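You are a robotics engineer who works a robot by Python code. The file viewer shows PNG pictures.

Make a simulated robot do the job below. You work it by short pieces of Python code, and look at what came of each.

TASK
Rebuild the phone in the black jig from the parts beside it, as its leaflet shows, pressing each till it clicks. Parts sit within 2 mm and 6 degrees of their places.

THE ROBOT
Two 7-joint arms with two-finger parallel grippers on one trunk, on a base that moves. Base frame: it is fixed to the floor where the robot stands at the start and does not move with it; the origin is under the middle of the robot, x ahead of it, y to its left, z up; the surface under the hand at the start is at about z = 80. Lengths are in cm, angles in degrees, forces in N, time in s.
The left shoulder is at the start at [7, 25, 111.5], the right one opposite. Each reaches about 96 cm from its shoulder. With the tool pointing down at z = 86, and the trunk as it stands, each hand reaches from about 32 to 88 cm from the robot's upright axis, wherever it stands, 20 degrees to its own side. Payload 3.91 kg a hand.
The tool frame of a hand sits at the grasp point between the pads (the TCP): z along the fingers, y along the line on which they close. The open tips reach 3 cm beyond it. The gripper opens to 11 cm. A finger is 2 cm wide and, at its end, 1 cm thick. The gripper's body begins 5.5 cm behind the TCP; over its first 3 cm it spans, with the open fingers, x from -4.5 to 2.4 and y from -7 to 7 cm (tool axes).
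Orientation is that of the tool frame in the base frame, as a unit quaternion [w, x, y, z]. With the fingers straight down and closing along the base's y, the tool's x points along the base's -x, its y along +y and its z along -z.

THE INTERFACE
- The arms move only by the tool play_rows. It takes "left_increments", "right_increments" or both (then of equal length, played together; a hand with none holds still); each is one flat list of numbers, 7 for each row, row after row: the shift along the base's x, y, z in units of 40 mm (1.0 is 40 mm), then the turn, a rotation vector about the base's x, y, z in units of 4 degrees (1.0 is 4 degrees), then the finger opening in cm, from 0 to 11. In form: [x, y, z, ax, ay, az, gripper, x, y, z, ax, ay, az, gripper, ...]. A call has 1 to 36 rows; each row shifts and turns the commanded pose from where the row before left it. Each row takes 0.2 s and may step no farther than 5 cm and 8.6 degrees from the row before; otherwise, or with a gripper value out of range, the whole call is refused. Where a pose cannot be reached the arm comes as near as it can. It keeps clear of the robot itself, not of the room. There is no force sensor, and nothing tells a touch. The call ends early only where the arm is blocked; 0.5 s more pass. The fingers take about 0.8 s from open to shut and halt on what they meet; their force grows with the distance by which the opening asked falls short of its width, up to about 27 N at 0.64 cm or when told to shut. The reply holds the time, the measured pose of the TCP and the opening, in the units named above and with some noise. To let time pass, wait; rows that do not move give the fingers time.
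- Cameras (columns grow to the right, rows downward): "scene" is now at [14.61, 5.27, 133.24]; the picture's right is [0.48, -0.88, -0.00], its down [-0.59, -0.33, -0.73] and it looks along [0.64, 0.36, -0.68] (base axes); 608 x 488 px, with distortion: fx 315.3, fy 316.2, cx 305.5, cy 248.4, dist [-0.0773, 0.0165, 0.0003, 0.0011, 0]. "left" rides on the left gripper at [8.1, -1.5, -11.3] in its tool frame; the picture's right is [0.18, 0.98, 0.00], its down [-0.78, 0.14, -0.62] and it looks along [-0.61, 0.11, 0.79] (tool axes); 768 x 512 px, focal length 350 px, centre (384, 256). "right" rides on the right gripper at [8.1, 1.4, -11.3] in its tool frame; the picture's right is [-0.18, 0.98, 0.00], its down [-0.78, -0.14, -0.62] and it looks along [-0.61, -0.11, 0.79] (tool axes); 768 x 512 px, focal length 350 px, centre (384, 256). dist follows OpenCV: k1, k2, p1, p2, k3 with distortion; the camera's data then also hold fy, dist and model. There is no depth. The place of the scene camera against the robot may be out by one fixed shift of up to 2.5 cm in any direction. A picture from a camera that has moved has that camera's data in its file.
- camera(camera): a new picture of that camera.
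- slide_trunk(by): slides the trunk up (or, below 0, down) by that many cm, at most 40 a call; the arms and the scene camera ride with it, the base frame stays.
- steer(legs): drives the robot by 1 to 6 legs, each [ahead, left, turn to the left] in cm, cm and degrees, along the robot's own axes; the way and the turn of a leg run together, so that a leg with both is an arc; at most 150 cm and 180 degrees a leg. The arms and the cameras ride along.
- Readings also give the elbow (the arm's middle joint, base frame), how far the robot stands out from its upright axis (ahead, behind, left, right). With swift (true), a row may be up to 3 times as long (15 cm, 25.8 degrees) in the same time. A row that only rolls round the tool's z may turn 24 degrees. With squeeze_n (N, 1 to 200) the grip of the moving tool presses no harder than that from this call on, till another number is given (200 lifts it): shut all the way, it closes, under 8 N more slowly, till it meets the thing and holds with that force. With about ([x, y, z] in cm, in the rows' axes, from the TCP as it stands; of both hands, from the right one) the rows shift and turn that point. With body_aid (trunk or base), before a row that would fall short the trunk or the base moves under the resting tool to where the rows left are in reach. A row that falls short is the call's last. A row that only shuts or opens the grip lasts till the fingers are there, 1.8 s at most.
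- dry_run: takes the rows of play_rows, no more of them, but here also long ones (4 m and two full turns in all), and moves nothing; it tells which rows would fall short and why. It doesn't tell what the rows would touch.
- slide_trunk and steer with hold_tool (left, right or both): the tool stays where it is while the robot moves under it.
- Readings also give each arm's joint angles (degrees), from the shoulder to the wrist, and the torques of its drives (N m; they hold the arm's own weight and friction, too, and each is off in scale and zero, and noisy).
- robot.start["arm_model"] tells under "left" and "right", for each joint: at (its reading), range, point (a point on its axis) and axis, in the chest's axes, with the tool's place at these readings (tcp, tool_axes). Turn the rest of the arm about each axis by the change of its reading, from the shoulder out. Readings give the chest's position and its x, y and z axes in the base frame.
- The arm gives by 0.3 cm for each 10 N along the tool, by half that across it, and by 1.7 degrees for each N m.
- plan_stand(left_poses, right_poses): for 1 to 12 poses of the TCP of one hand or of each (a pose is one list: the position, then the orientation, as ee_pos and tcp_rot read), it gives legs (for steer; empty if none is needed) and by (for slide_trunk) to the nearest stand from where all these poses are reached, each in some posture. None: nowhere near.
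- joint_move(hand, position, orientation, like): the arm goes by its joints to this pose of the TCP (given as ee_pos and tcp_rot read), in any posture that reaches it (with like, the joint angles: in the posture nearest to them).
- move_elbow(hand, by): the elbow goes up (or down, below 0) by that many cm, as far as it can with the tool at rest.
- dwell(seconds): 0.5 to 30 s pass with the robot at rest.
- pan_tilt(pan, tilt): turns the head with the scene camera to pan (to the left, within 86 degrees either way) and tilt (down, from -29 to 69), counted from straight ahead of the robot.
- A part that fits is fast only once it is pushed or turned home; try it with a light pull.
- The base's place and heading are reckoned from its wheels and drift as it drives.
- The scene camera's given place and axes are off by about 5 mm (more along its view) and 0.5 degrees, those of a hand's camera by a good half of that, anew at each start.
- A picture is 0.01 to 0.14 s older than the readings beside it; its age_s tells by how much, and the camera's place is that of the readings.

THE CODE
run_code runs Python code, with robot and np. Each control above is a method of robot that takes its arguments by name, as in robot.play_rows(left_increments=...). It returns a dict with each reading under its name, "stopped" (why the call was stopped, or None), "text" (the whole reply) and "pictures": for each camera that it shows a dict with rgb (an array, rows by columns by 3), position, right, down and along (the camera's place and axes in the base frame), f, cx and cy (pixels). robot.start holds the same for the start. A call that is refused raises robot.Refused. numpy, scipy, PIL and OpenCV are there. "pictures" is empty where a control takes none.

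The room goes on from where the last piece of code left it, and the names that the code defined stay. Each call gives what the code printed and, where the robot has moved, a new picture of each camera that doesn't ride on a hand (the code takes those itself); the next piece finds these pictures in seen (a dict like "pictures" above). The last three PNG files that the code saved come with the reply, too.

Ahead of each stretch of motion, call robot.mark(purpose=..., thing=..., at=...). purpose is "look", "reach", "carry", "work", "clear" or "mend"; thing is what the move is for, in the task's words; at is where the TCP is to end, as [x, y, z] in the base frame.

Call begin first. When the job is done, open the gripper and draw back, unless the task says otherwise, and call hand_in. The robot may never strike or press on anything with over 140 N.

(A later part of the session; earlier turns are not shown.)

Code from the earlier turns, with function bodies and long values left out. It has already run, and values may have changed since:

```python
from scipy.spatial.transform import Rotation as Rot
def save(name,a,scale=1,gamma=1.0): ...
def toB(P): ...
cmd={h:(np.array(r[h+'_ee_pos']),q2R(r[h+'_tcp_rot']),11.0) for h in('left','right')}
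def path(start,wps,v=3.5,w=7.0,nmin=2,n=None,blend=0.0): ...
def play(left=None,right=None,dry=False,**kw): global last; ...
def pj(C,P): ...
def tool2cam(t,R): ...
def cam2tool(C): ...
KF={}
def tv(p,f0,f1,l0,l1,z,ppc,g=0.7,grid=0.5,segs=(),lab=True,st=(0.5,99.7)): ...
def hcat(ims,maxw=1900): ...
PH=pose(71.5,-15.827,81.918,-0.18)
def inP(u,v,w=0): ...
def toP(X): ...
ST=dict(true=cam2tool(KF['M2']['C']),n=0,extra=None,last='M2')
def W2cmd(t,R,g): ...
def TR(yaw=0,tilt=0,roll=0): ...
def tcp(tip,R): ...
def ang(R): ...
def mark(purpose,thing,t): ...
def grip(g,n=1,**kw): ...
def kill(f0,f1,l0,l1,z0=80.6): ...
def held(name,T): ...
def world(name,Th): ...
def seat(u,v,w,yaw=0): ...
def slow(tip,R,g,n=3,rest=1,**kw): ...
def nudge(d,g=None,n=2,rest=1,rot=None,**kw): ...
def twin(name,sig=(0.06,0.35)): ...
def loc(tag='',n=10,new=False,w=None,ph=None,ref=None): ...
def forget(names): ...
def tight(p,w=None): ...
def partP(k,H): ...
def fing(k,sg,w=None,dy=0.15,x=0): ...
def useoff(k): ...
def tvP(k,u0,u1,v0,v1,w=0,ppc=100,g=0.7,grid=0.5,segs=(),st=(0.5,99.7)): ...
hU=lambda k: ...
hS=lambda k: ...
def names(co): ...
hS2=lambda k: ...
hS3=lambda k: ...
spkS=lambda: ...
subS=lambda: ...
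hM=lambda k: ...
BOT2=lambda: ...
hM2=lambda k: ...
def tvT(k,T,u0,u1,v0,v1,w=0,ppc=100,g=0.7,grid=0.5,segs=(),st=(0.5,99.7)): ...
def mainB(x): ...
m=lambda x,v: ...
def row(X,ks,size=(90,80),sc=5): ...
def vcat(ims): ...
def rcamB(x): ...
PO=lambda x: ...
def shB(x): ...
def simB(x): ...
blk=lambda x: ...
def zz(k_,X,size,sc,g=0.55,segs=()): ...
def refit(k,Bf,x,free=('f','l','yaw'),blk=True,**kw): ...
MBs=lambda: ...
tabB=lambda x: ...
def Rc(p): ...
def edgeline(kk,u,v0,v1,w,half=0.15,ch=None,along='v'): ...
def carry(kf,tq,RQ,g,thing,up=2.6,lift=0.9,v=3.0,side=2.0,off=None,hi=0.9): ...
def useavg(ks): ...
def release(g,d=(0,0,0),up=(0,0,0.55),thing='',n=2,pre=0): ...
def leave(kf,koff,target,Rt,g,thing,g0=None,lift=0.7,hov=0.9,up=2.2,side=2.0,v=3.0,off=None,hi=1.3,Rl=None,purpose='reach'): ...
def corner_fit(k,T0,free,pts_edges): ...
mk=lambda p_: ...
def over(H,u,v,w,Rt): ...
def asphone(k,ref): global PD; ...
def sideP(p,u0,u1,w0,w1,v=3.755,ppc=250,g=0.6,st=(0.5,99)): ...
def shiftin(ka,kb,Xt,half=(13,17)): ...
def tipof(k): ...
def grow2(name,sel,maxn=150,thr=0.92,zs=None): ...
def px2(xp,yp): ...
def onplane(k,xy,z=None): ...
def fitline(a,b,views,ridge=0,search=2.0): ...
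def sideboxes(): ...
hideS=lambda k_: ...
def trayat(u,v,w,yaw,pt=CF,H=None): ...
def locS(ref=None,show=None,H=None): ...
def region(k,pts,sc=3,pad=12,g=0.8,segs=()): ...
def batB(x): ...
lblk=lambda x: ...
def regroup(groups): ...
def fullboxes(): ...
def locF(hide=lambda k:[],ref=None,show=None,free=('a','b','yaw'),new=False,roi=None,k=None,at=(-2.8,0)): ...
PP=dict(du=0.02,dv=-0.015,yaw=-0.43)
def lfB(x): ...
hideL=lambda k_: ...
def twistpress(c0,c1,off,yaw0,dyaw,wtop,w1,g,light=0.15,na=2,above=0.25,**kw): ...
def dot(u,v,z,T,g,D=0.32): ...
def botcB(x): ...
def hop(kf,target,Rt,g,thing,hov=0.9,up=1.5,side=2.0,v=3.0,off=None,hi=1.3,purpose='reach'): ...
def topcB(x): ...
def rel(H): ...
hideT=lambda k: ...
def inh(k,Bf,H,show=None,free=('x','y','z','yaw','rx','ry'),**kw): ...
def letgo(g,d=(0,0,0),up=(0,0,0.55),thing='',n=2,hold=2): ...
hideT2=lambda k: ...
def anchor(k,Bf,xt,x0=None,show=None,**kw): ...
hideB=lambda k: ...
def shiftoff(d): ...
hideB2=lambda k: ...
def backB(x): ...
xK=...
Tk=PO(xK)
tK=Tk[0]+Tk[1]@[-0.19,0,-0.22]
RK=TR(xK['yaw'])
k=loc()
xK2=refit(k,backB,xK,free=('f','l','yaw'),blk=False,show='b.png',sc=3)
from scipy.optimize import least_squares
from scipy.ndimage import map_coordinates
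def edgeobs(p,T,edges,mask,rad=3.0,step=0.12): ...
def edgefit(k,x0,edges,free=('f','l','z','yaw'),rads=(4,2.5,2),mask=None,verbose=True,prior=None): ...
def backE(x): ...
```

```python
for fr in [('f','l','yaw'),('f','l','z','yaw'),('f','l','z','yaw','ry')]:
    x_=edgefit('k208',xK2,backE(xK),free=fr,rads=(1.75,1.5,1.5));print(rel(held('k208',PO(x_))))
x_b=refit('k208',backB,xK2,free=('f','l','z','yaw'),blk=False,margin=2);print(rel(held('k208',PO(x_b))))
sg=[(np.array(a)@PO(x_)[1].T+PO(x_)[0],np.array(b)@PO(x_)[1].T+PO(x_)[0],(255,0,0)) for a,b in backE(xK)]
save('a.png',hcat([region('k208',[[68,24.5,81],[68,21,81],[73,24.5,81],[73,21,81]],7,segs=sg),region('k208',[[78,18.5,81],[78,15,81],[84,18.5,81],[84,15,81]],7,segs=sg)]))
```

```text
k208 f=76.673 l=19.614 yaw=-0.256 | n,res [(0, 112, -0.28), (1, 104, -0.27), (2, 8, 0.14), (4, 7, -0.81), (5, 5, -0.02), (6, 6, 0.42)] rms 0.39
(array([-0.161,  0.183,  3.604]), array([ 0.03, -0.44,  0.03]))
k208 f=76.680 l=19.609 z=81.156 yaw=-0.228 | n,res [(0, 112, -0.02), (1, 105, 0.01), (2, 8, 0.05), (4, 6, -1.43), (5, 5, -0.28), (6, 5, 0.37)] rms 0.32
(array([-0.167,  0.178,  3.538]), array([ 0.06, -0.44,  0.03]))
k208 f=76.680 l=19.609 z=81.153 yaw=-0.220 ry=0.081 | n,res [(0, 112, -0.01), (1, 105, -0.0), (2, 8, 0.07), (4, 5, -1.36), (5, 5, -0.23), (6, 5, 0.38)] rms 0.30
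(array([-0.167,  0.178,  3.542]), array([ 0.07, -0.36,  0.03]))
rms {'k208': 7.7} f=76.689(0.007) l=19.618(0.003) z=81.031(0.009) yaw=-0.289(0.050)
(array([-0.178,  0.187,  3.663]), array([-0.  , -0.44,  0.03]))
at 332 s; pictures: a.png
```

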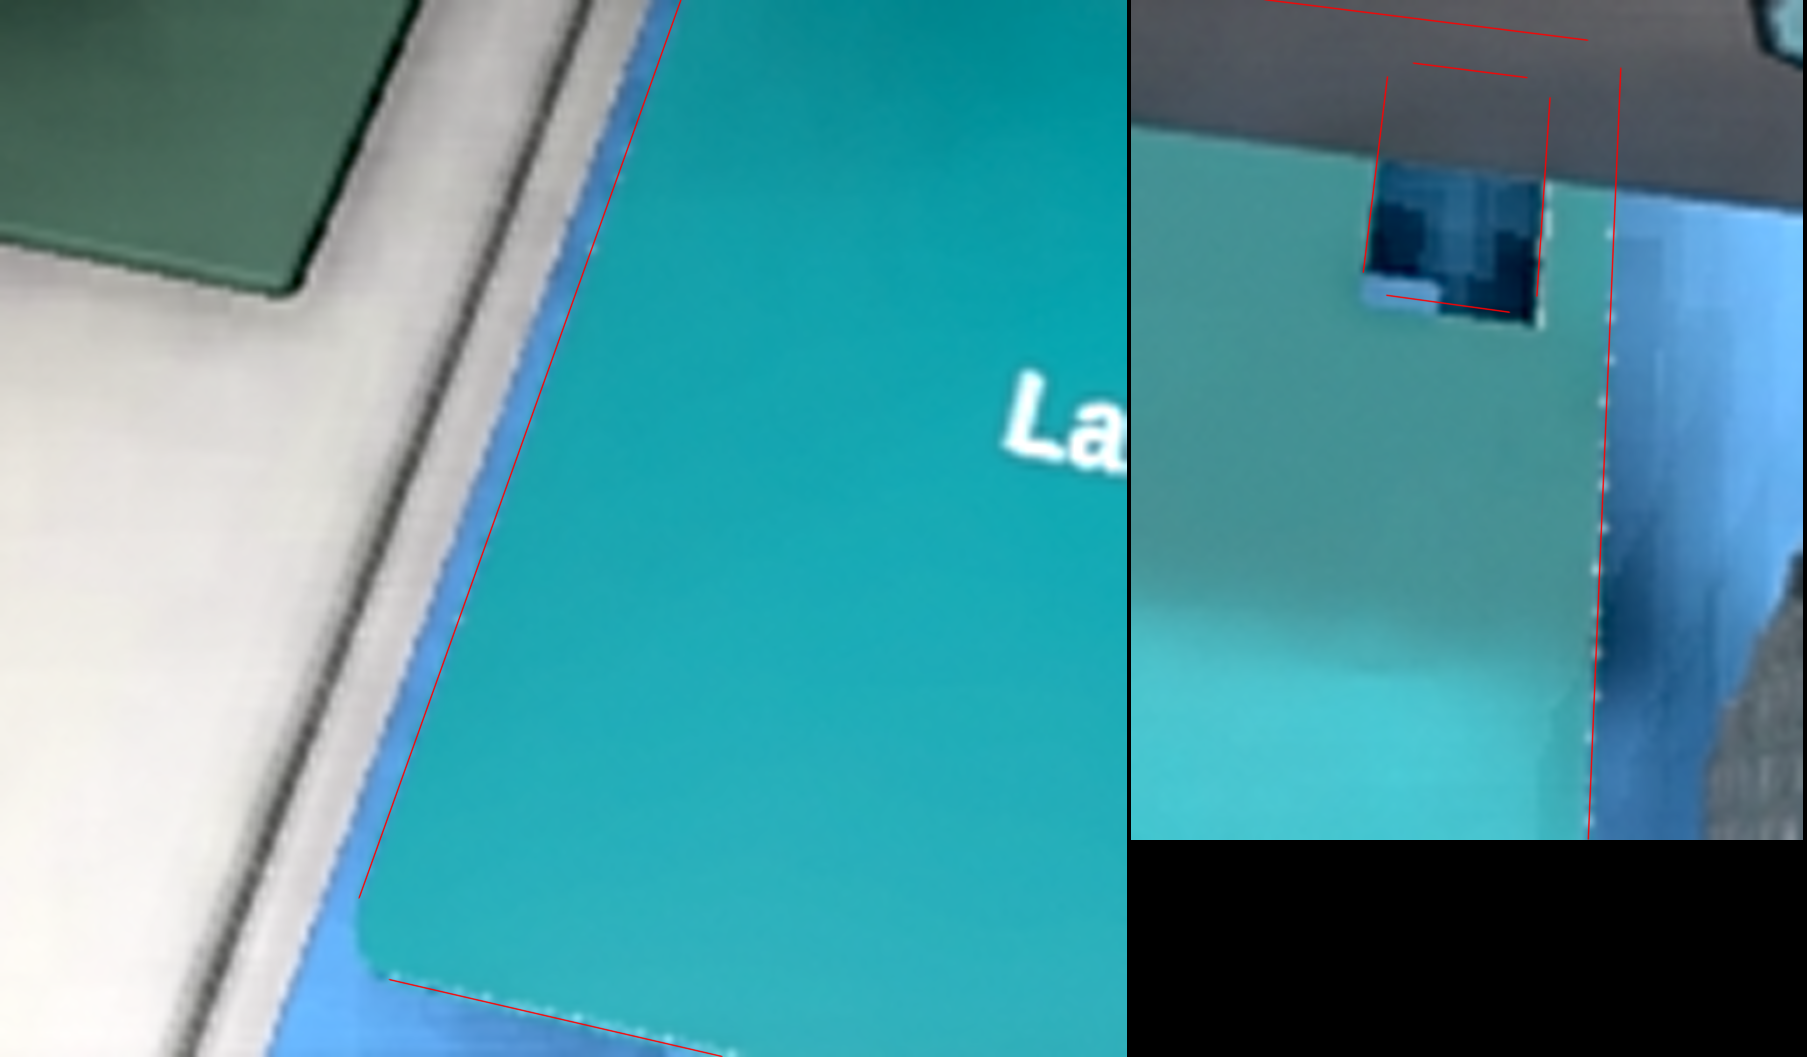

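```python
useoff('k208');shiftoff((0,0.04,0.13))
xK2=dict(xK2,f=76.68,l=19.615,yaw=-0.26,z=81.07)
T2=PO(xK2);tK=T2[0]+T2[1]@[-0.19,0,-0.23]
slow(tK,TR(-0.26),8.15,n=3,rest=1)
k=loc()
for fr in [('f','l','yaw'),('f','l','z','yaw')]:
    x_b=refit(k,backB,xK2,free=fr,blk=False,margin=3);print(rel(held(k,PO(x_b))))
    x_=edgefit(k,x_b,backE(xK),free=fr,rads=(1.75,1.5,1.5));print(rel(held(k,PO(x_))))
save('a.png',KF[k]['rgb'][::-1,::-1],2,0.8)
```

```text
k209 t 332.6 n 0 chi 0.00 tip [76.283 19.775 80.788] ypr [-0.18  0.15 -0.13] true-cmd [ 0.181 -0.504  0.041] vs prior [ 0. -0.  0.] w 8.1 F 
rms {'k209': 8.0} f=76.695(0.007) l=19.792(0.005) yaw=-1.002(0.078)
(array([-0.412,  0.017,  2.719]), array([-0.82,  0.15,  0.13]))
k209 f=76.668 l=19.851 yaw=-0.147 | n,res [(0, 86, -0.41), (1, 99, -0.26), (2, 20, 0.03)] rms 0.43
(array([-0.385,  0.077,  2.719]), array([0.03, 0.15, 0.13]))
rms {'k209': 8.0} f=76.725(0.007) l=19.785(0.005) z=80.878(0.012) yaw=-0.683(0.080)
(array([-0.442,  0.011,  2.911]), array([-0.5 ,  0.15,  0.13]))
k209 f=76.674 l=19.849 z=81.133 yaw=-0.106 | n,res [(0, 86, 0.01), (1, 98, 0.04), (2, 20, 0.03)] rms 0.24
(array([-0.391,  0.075,  2.656]), array([0.07, 0.15, 0.13]))
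at 333 s; pictures: scene, a.png
```

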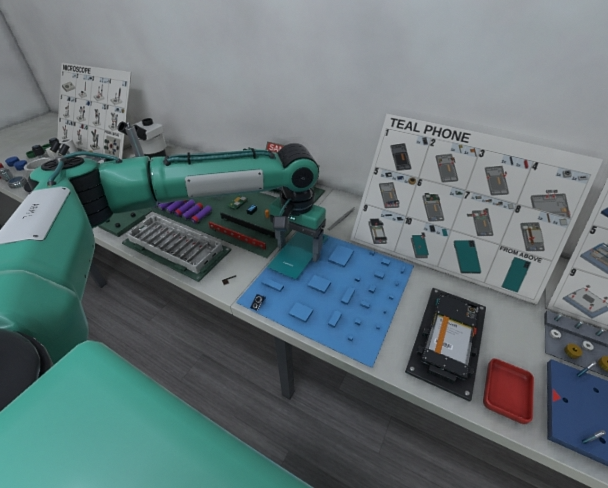

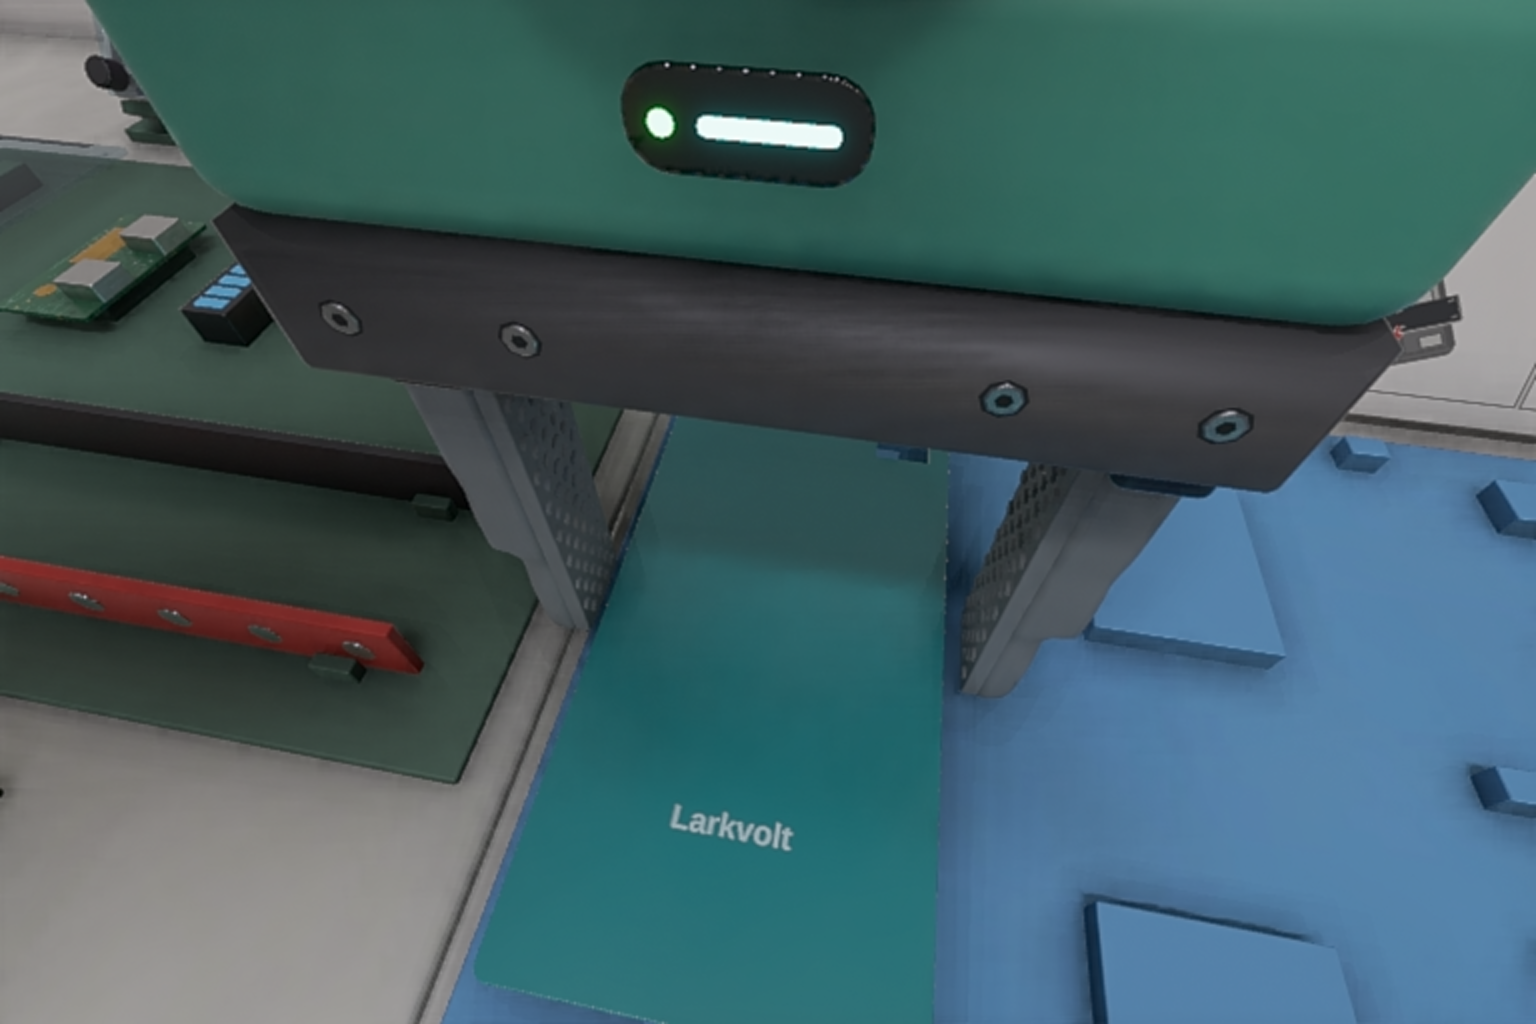

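```python
grip(0,squeeze_n=7.9)
k=loc()
xK=dict(xK,W=7.535)
x0=dict(x_,l=KF[k]['tip'][1],z=KF[k]['tip'][2]+0.26,f=KF[k]['tip'][0]+0.39)
for fr in [('f','l','yaw'),('f','l','z','yaw'),('f','l','z','yaw','ry')]:
    x_2=edgefit(k,x0,backE(xK),free=fr,rads=(1.75,1.5,1.5));print(rel(held(k,PO(x_2))))
x_1=edgefit('k209',x_,backE(xK),free=('f','l','z','yaw','ry'),rads=(1.5,1.5));print(rel(held('k209',PO(x_1))))
save('a.png',KF[k]['rgb'][::-1,::-1],2,0.8)
save('b.png',hcat([region(k_,[KF[k_]['tip']+[a,b,0] for a in(-2,3) for b in(-5.2,5.2)],4) for k_ in['k209',k]]))
```

```text
k210 t 333.4 n 0 chi 0.00 tip [76.323 19.726 80.854] ypr [-0.2   0.08 -0.21] true-cmd [ 0.224 -0.55   0.107] vs prior [ 0. -0.  0.] w 7.57 F 
k210 f=76.717 l=19.722 yaw=-0.021 | n,res [(0, 82, -0.12), (1, 75, -0.1), (2, 19, -0.03)] rms 0.25
(array([-0.395, -0.003,  2.741]), array([0.17, 0.08, 0.21]))
k210 f=76.717 l=19.721 z=81.133 yaw=-0.023 | n,res [(0, 82, -0.02), (1, 75, -0.01), (2, 19, -0.01)] rms 0.23
(array([-0.395, -0.005,  2.721]), array([0.17, 0.08, 0.21]))
k210 f=76.717 l=19.720 z=81.137 yaw=-0.032 ry=-0.085 | n,res [(0, 82, 0.0), (1, 75, -0.0), (2, 19, -0.02)] rms 0.23
(array([-0.394, -0.005,  2.718]), array([ 0.16, -0.01,  0.21]))
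k209 f=76.665 l=19.857 z=81.067 yaw=-0.117 ry=0.036 | n,res [(0, 85, 0.01), (1, 98, 0.04), (2, 19, -0.01)] rms 0.23
(array([-0.382,  0.082,  2.721]), array([0.06, 0.18, 0.13]))
at 333 s; pictures: scene, a.png, b.png
```

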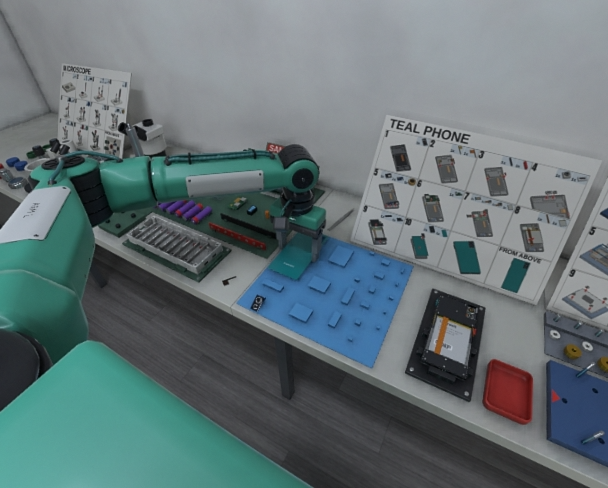

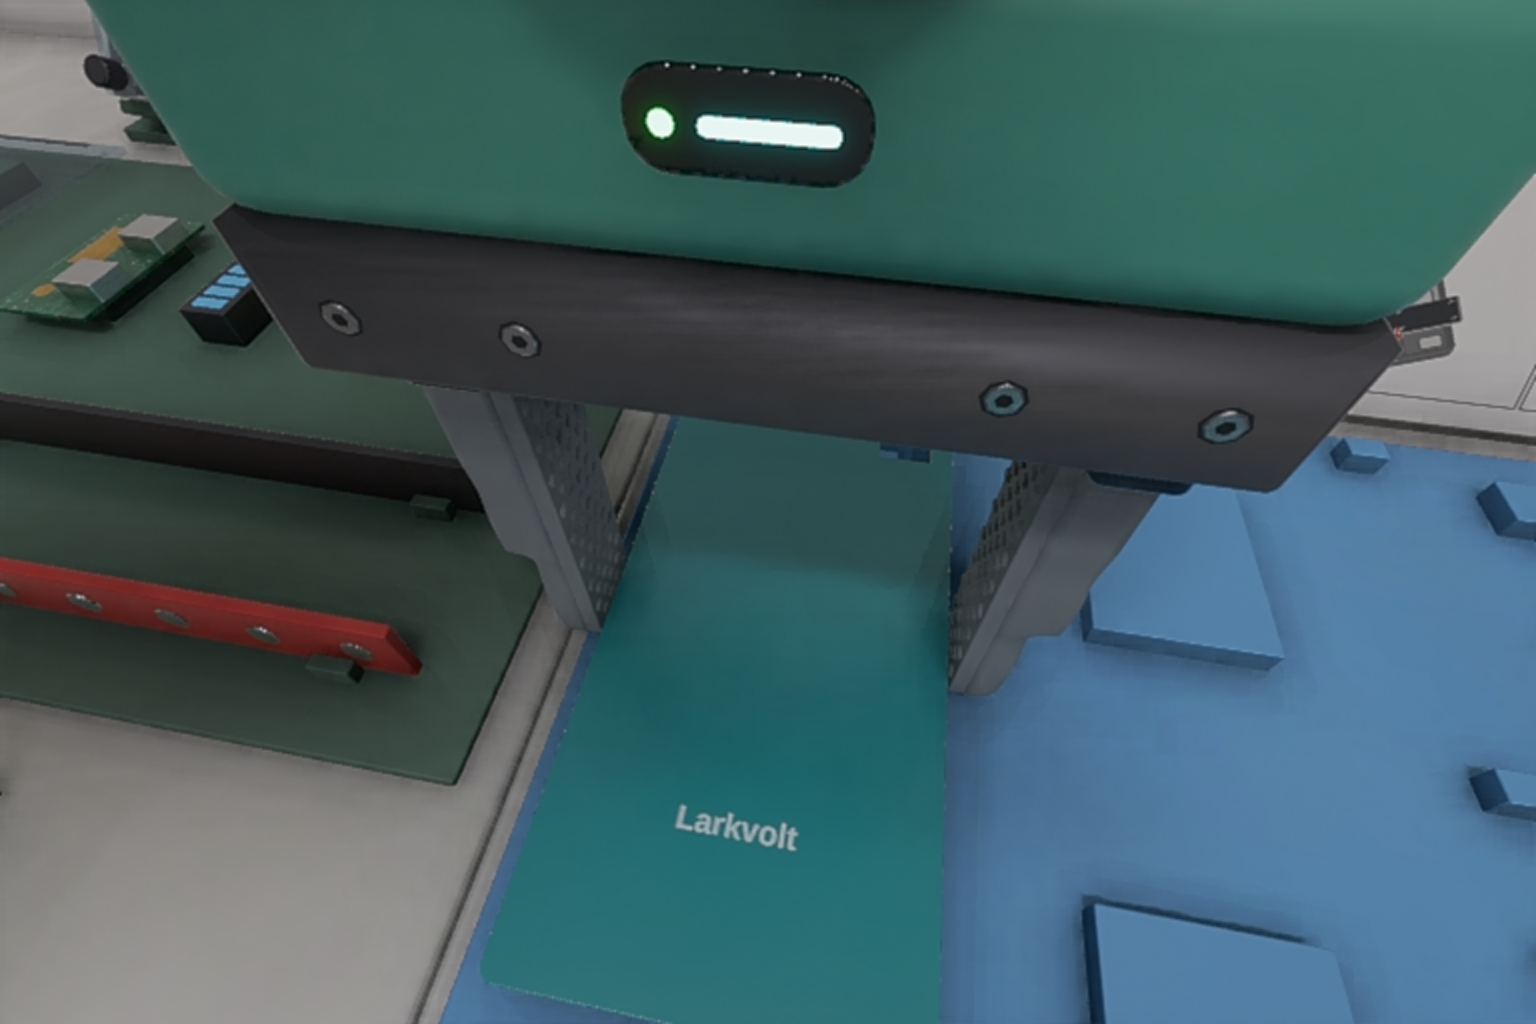

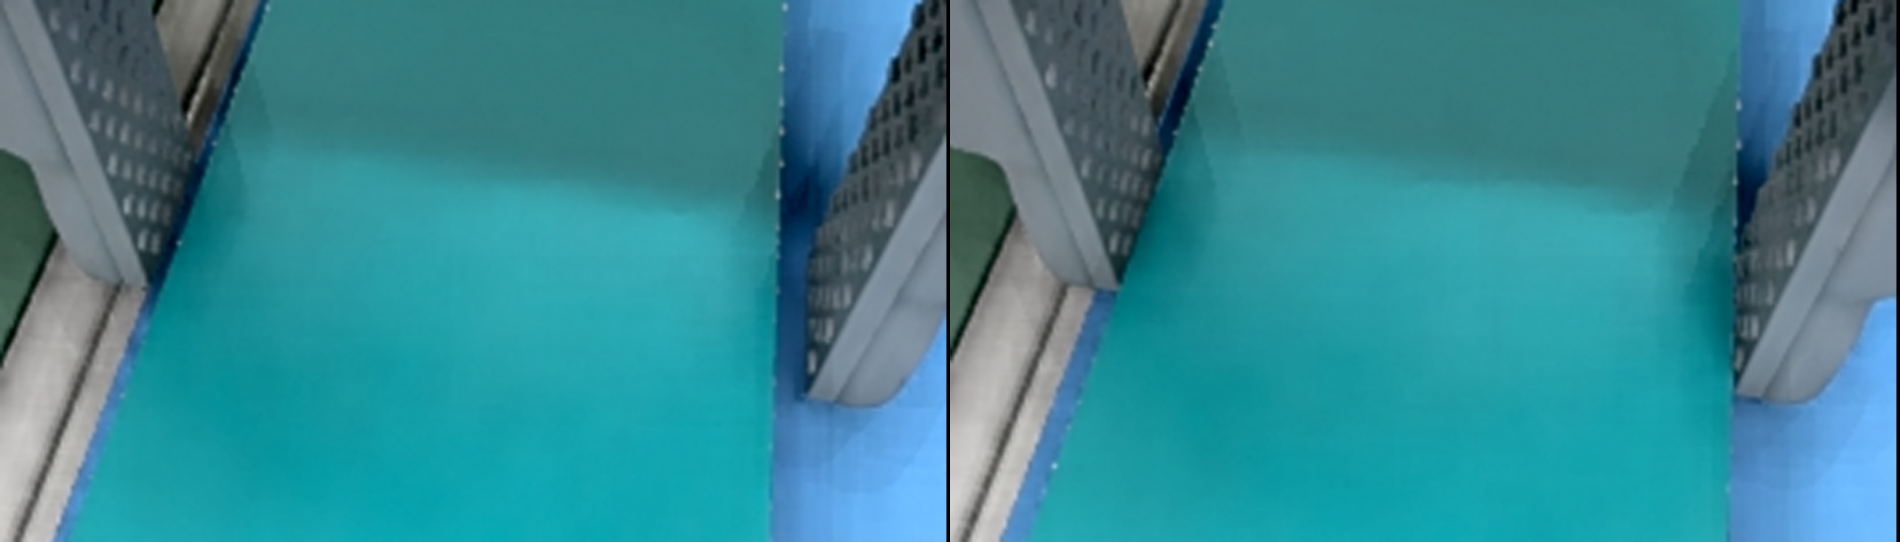

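```python
kill(68.3,85,15.5,23.6,80.85)
HK=held('k210',PO(x_2));print(rel(HK))
RQ=PH[1]@TR(-0.16);tq=over(HK,-1.405,0,1.75,RQ);print(toP(tq))
carry('k210',tq,RQ,0,'teal back cover (step 10)',off=['k172','k173','k174','k181','k182','k183','k185'],up=2.8,v=2.8)
k=loc(ph=False)
def twinP(k):
    k=k.rstrip('p');p=KF[k];dR=PD[0];forget([k+'p']);KF.pop(k+'p',None);q=twin(k);t,R=cam2tool(p['C']);t2,R2=dR.T@(t-PD[1]),dR.T@R
    q['C']=tool2cam(t2,R2);q['tip']=t2+R2@[0,0,3.];q['R']=R2;q['skip']=True;ST.update(true=(t2,R2),last=k+'p');print('   tip in P',toP(q['tip']).round(3),ang(R2).round(2));return k+'p'
def xof(T):
    e=Rot.from_matrix(T[1]).as_euler('ZYX',degrees=True);return dict(f=T[0][0],l=T[0][1],z=T[0][2],yaw=e[0],ry=e[1],rx=e[2])
print(PP);k=twinP(k)
x_3=edgefit(k,xof(world(k,HK)),backE(xK),free=('f','l','z','yaw','ry'),rads=(2,1.5,1.5));H2=held(k,PO(x_3));print(rel(H2),partP(k,H2))
save('a.png',KF[k]['rgb'][::-1,::-1],2,0.8)
```

```text
(array([-0.394, -0.005,  2.718]), array([ 0.16, -0.01,  0.21]))
[-1.79945552  0.00642702  1.46762533]
k211 t 337.5 n 197 chi 1.41 tip [ 69.353 -15.747  83.372] ypr [-0.21 -0.35 -0.3 ] true-cmd [ 0.107 -0.367  0.134] vs prior [-0.   -0.   -0.07] w 7.56 F 
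{'du': np.float64(-0.03245599480504688), 'dv': np.float64(0.017521575203266644), 'yaw': 0.12695047689400588}
   tip in P [-2.115  0.061  1.454] [-0.33 -0.35 -0.3 ]
k211p f=69.769 l=-15.772 z=83.688 yaw=-0.221 ry=0.269 | n,res [(0, 82, 0.01), (1, 73, 0.0), (2, 18, -0.02)] rms 0.17
(array([-0.382, -0.012,  2.681]), array([ 0.11, -0.08,  0.21])) (array([-1.731,  0.049,  1.77 ]), array([-0.04,  0.27, -0.09]))
at 338 s; pictures: scene, a.png
```

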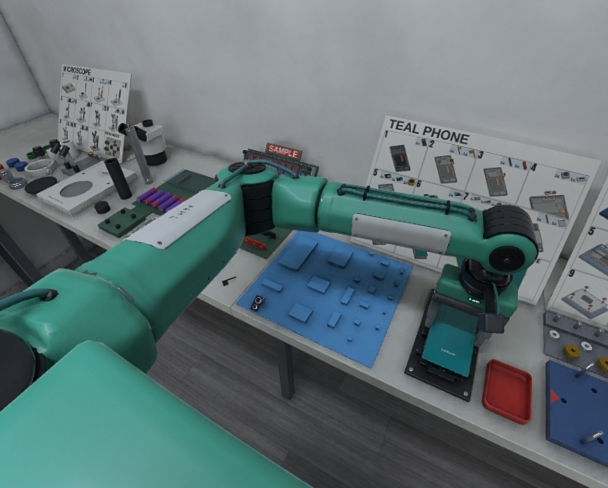

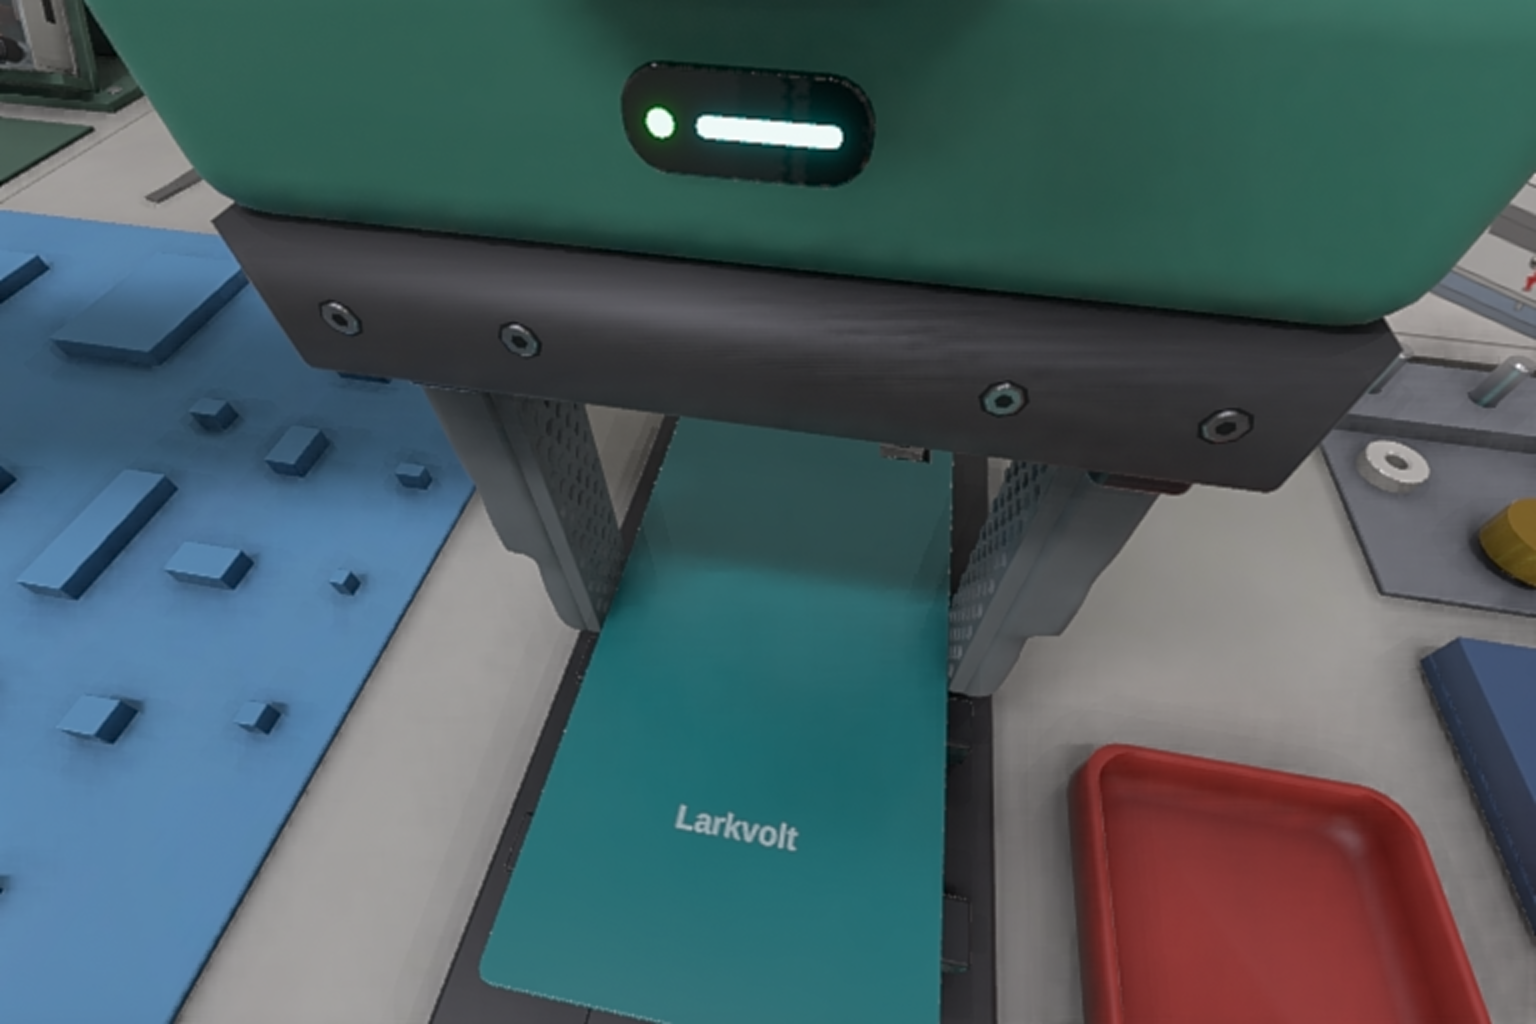

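```python
HK=((HK[0]+H2[0])/2,HK[1]);print(rel(HK))
shiftoff((0.11,-0.03,0.02))
RQ=PH[1]@TR(-0.14);tq=over(HK,-1.40,0,0.97,RQ);print(toP(tq))
slow(tq,RQ,0,n=3,rest=1)
k=twinP(loc(ph=False))
x_3=edgefit(k,xof(world(k,HK)),backE(xK),free=('f','l','z','yaw','ry'),rads=(2,1.5,1.5));H2=held(k,PO(x_3));print(rel(H2),partP(k,H2),partP(k,HK),fing(k,1,dy=0.0),fing(k,-1,dy=0.0))
```

```text
(array([-0.388, -0.009,  2.699]), array([ 0.16, -0.01,  0.21]))
[-1.78815995  0.00952742  0.66943841]
k212 t 338.4 n 207 chi 1.33 tip [ 69.749 -15.944  82.554] ypr [-0.23  0.    0.05] true-cmd [ 0.287 -0.545  0.121] vs prior [ 0.08  0.06 -0.02] w 7.56 F 
   tip in P [-1.718 -0.136  0.636] [-0.36  0.    0.05]
k212p f=70.163 l=-15.970 z=82.881 yaw=-0.245 ry=-0.163 | n,res [(0, 82, -0.0), (1, 72, 0.01), (2, 18, 0.04)] rms 0.20
(array([-0.381, -0.01 ,  2.674]), array([ 0.11, -0.16,  0.21])) (array([-1.337, -0.147,  0.963]), array([-0.06, -0.16,  0.26])) (array([-1.33 , -0.146,  0.937]), array([-0.02, -0.01,  0.26])) [-1.706  3.644  0.64 ] [-1.73  -3.916  0.633]
at 338 s; pictures: scene
```

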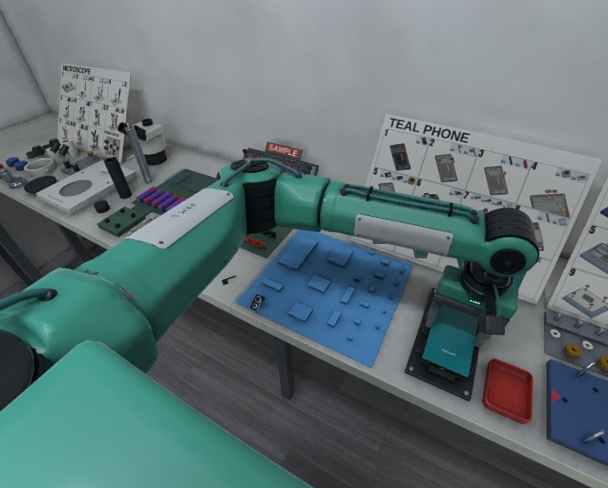

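```python
nudge((-0.04,0.115,0.01),n=1,rest=1)
k=twinP(loc(ph=False))
print(partP(k,HK),fing(k,1,dy=0.0),fing(k,-1,dy=0.0))
```

```text
k213 t 338.9 n 209 chi 1.36 tip [ 69.697 -15.766  82.562] ypr [-0.21  0.   -0.02] true-cmd [ 0.275 -0.479  0.119] vs prior [0.13 0.02 0.06] w 7.56 F 
   tip in P [-1.771  0.041  0.644] [-0.34  0.   -0.02]
(array([-1.383,  0.032,  0.944]), array([ 0.  , -0.01,  0.19])) [-1.76   3.821  0.643] [-1.781 -3.739  0.645]
at 339 s; pictures: scene
```

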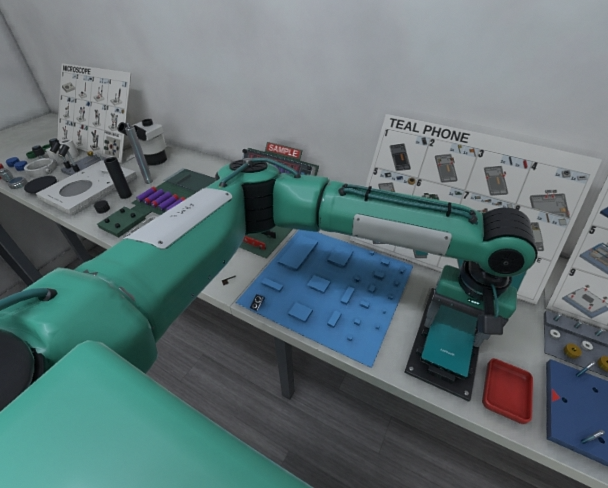

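```python
letgo(8.15,d=(0,0,0),up=(0,0,0.7),thing='teal back cover (step 10)',hold=2)
k=twinP(loc(ph=False))
def xP(x):
    T=PO(x);return toP(T[0]).round(3),Rot.from_matrix(PH[1].T@T[1]).as_euler('ZYX',degrees=True).round(2)
x0=xof(seat(-1.385,0.03,0.67,0))
xa=edgefit(k,x0,backE(xK),free=('f','l','yaw'),rads=(2.5,1.5,1.5));print(xP(xa))
xb=edgefit(k,xa,backE(xK),free=('f','l','z','yaw','ry'),rads=(1.5,1.5));print(xP(xb))
save('a.png',KF[k]['rgb'][::-1,::-1],2,0.7)
save('b.png',tvP(k,-10.2,6,-4.8,4.8,0.75,80,g=0.55))
```

```text
k214 t 340.4 n 207 chi 1.24 tip [ 69.691 -15.684  83.239] ypr [-0.21 -0.02  0.01] true-cmd [ 0.27  -0.398  0.096] vs prior [ 0.05  0.04 -0.03] w 8.16 F 
   tip in P [-1.777  0.123  1.321] [-0.33 -0.02  0.01]
k214p f=70.120 l=-15.848 yaw=-0.345 | n,res [(0, 111, -0.75), (1, 105, -0.63), (2, 17, -0.05), (4, 7, 0.85), (5, 4, -0.02), (6, 4, 0.57)] rms 0.73
(array([-1.38 , -0.026,  0.67 ]), array([-0.17,  0.  ,  0.  ]))
k214p f=70.122 l=-15.849 z=82.728 yaw=-0.257 ry=-0.209 | n,res [(0, 110, 0.02), (1, 104, 0.01), (2, 16, 0.05), (4, 7, -0.91), (5, 3, -0.4), (6, 3, 0.57)] rms 0.31
(array([-1.378, -0.026,  0.81 ]), array([-0.08, -0.21,  0.  ]))
at 340 s; pictures: scene, a.png, b.png
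```

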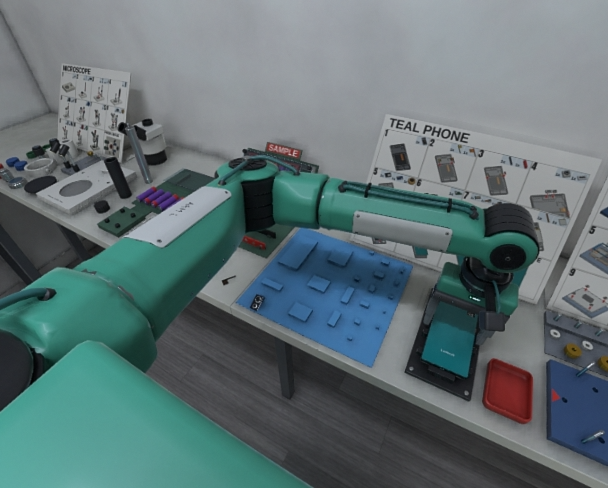

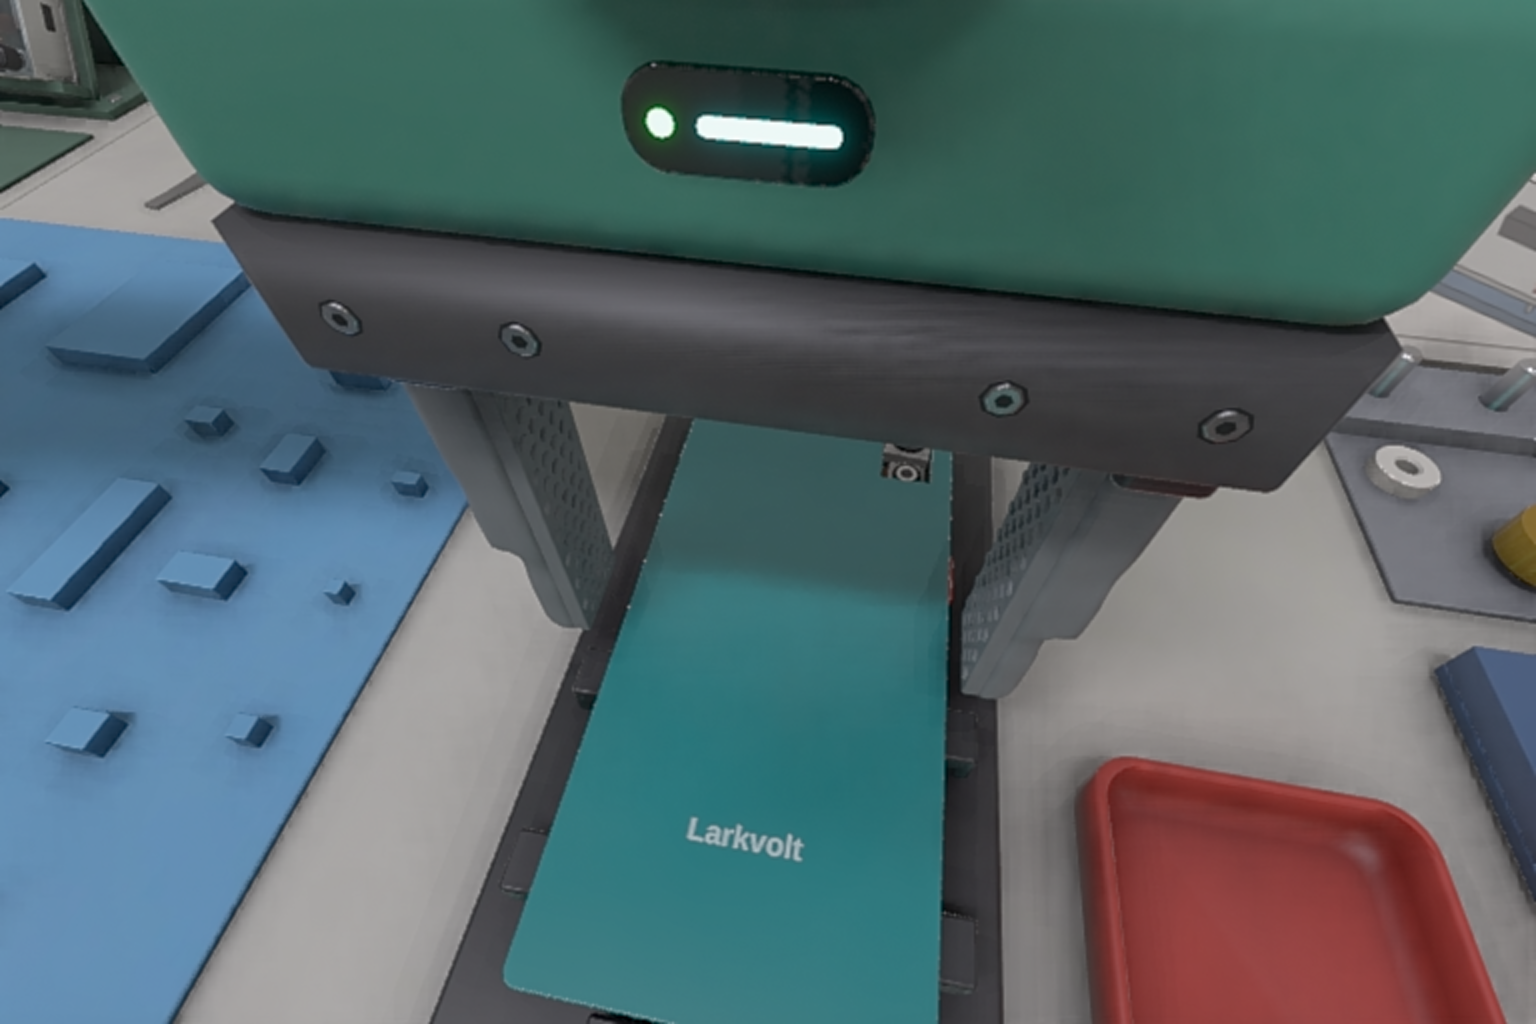

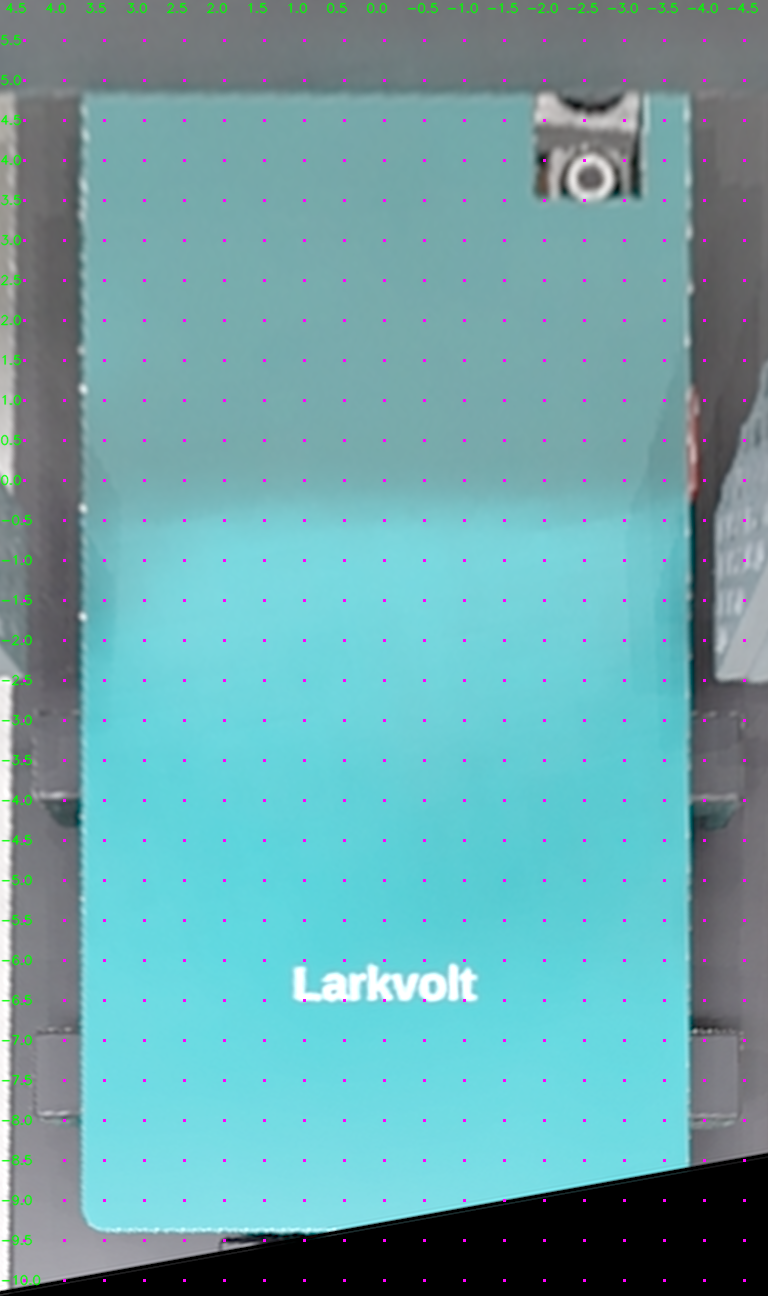

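```python
Rp=PH[1]@TR(0)
mark('work','teal back cover (step 10)',tcp(inP(-1.4,0.0,0.64),Rp))
P0=W2cmd(tcp(inP(-1.4,-0.03,1.15),Rp),Rp,0.1);P1=W2cmd(tcp(inP(-1.4,-0.03,0.1),Rp),Rp,0.1)
play([(a,b,0.1) for a,b,_ in path(cmd['left'],[P0],n=3)]+path(P0,[P1],n=4)+[P1],squeeze_n=200)
k=twinP(loc(ph=False,ref='k214'))
xa2=edgefit(k,dict(xa,z=xa['z']-0.05),backE(xK),free=('f','l','yaw'),rads=(2.5,1.5,1.5));print(xP(xa2))
xb2=edgefit(k,xa2,backE(xK),free=('f','l','z','yaw','ry'),rads=(1.5,1.5));print(xP(xb2))
save('a.png',KF[k]['rgb'][::-1,::-1],2,0.7)
save('b.png',hcat([tvP(k_,-10.2,6,-4.8,4.8,0.7,80,g=0.55) for k_ in('k214p',k)]))
```

```text
k215 t 342.1 n 263 chi 1.45 tip [ 70.005 -15.882  82.576] ypr [-0.18  0.25  0.41] true-cmd [ 0.194 -0.463  0.654] vs prior [0.12 0.06 0.07] w 0.01 F [-0.9  4.6 13.2]
   tip in P [-1.463 -0.074  0.658] [-0.31  0.25  0.41]
k215p f=70.121 l=-15.874 yaw=-0.302 | n,res [(0, 93, -0.38), (1, 101, -0.31), (2, 5, -0.11), (4, 6, 0.86), (5, 2, 0.05)] rms 0.41
(array([-1.379, -0.051,  0.62 ]), array([-0.12,  0.  ,  0.  ]))
k215p f=70.120 l=-15.875 z=82.606 yaw=-0.272 ry=-0.270 | n,res [(0, 93, 0.01), (1, 100, 0.01), (2, 5, 0.02), (4, 6, 0.06), (5, 1, -0.16)] rms 0.26
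(array([-1.379, -0.052,  0.688]), array([-0.09, -0.27,  0.  ]))
at 342 s; pictures: scene, a.png, b.png
```

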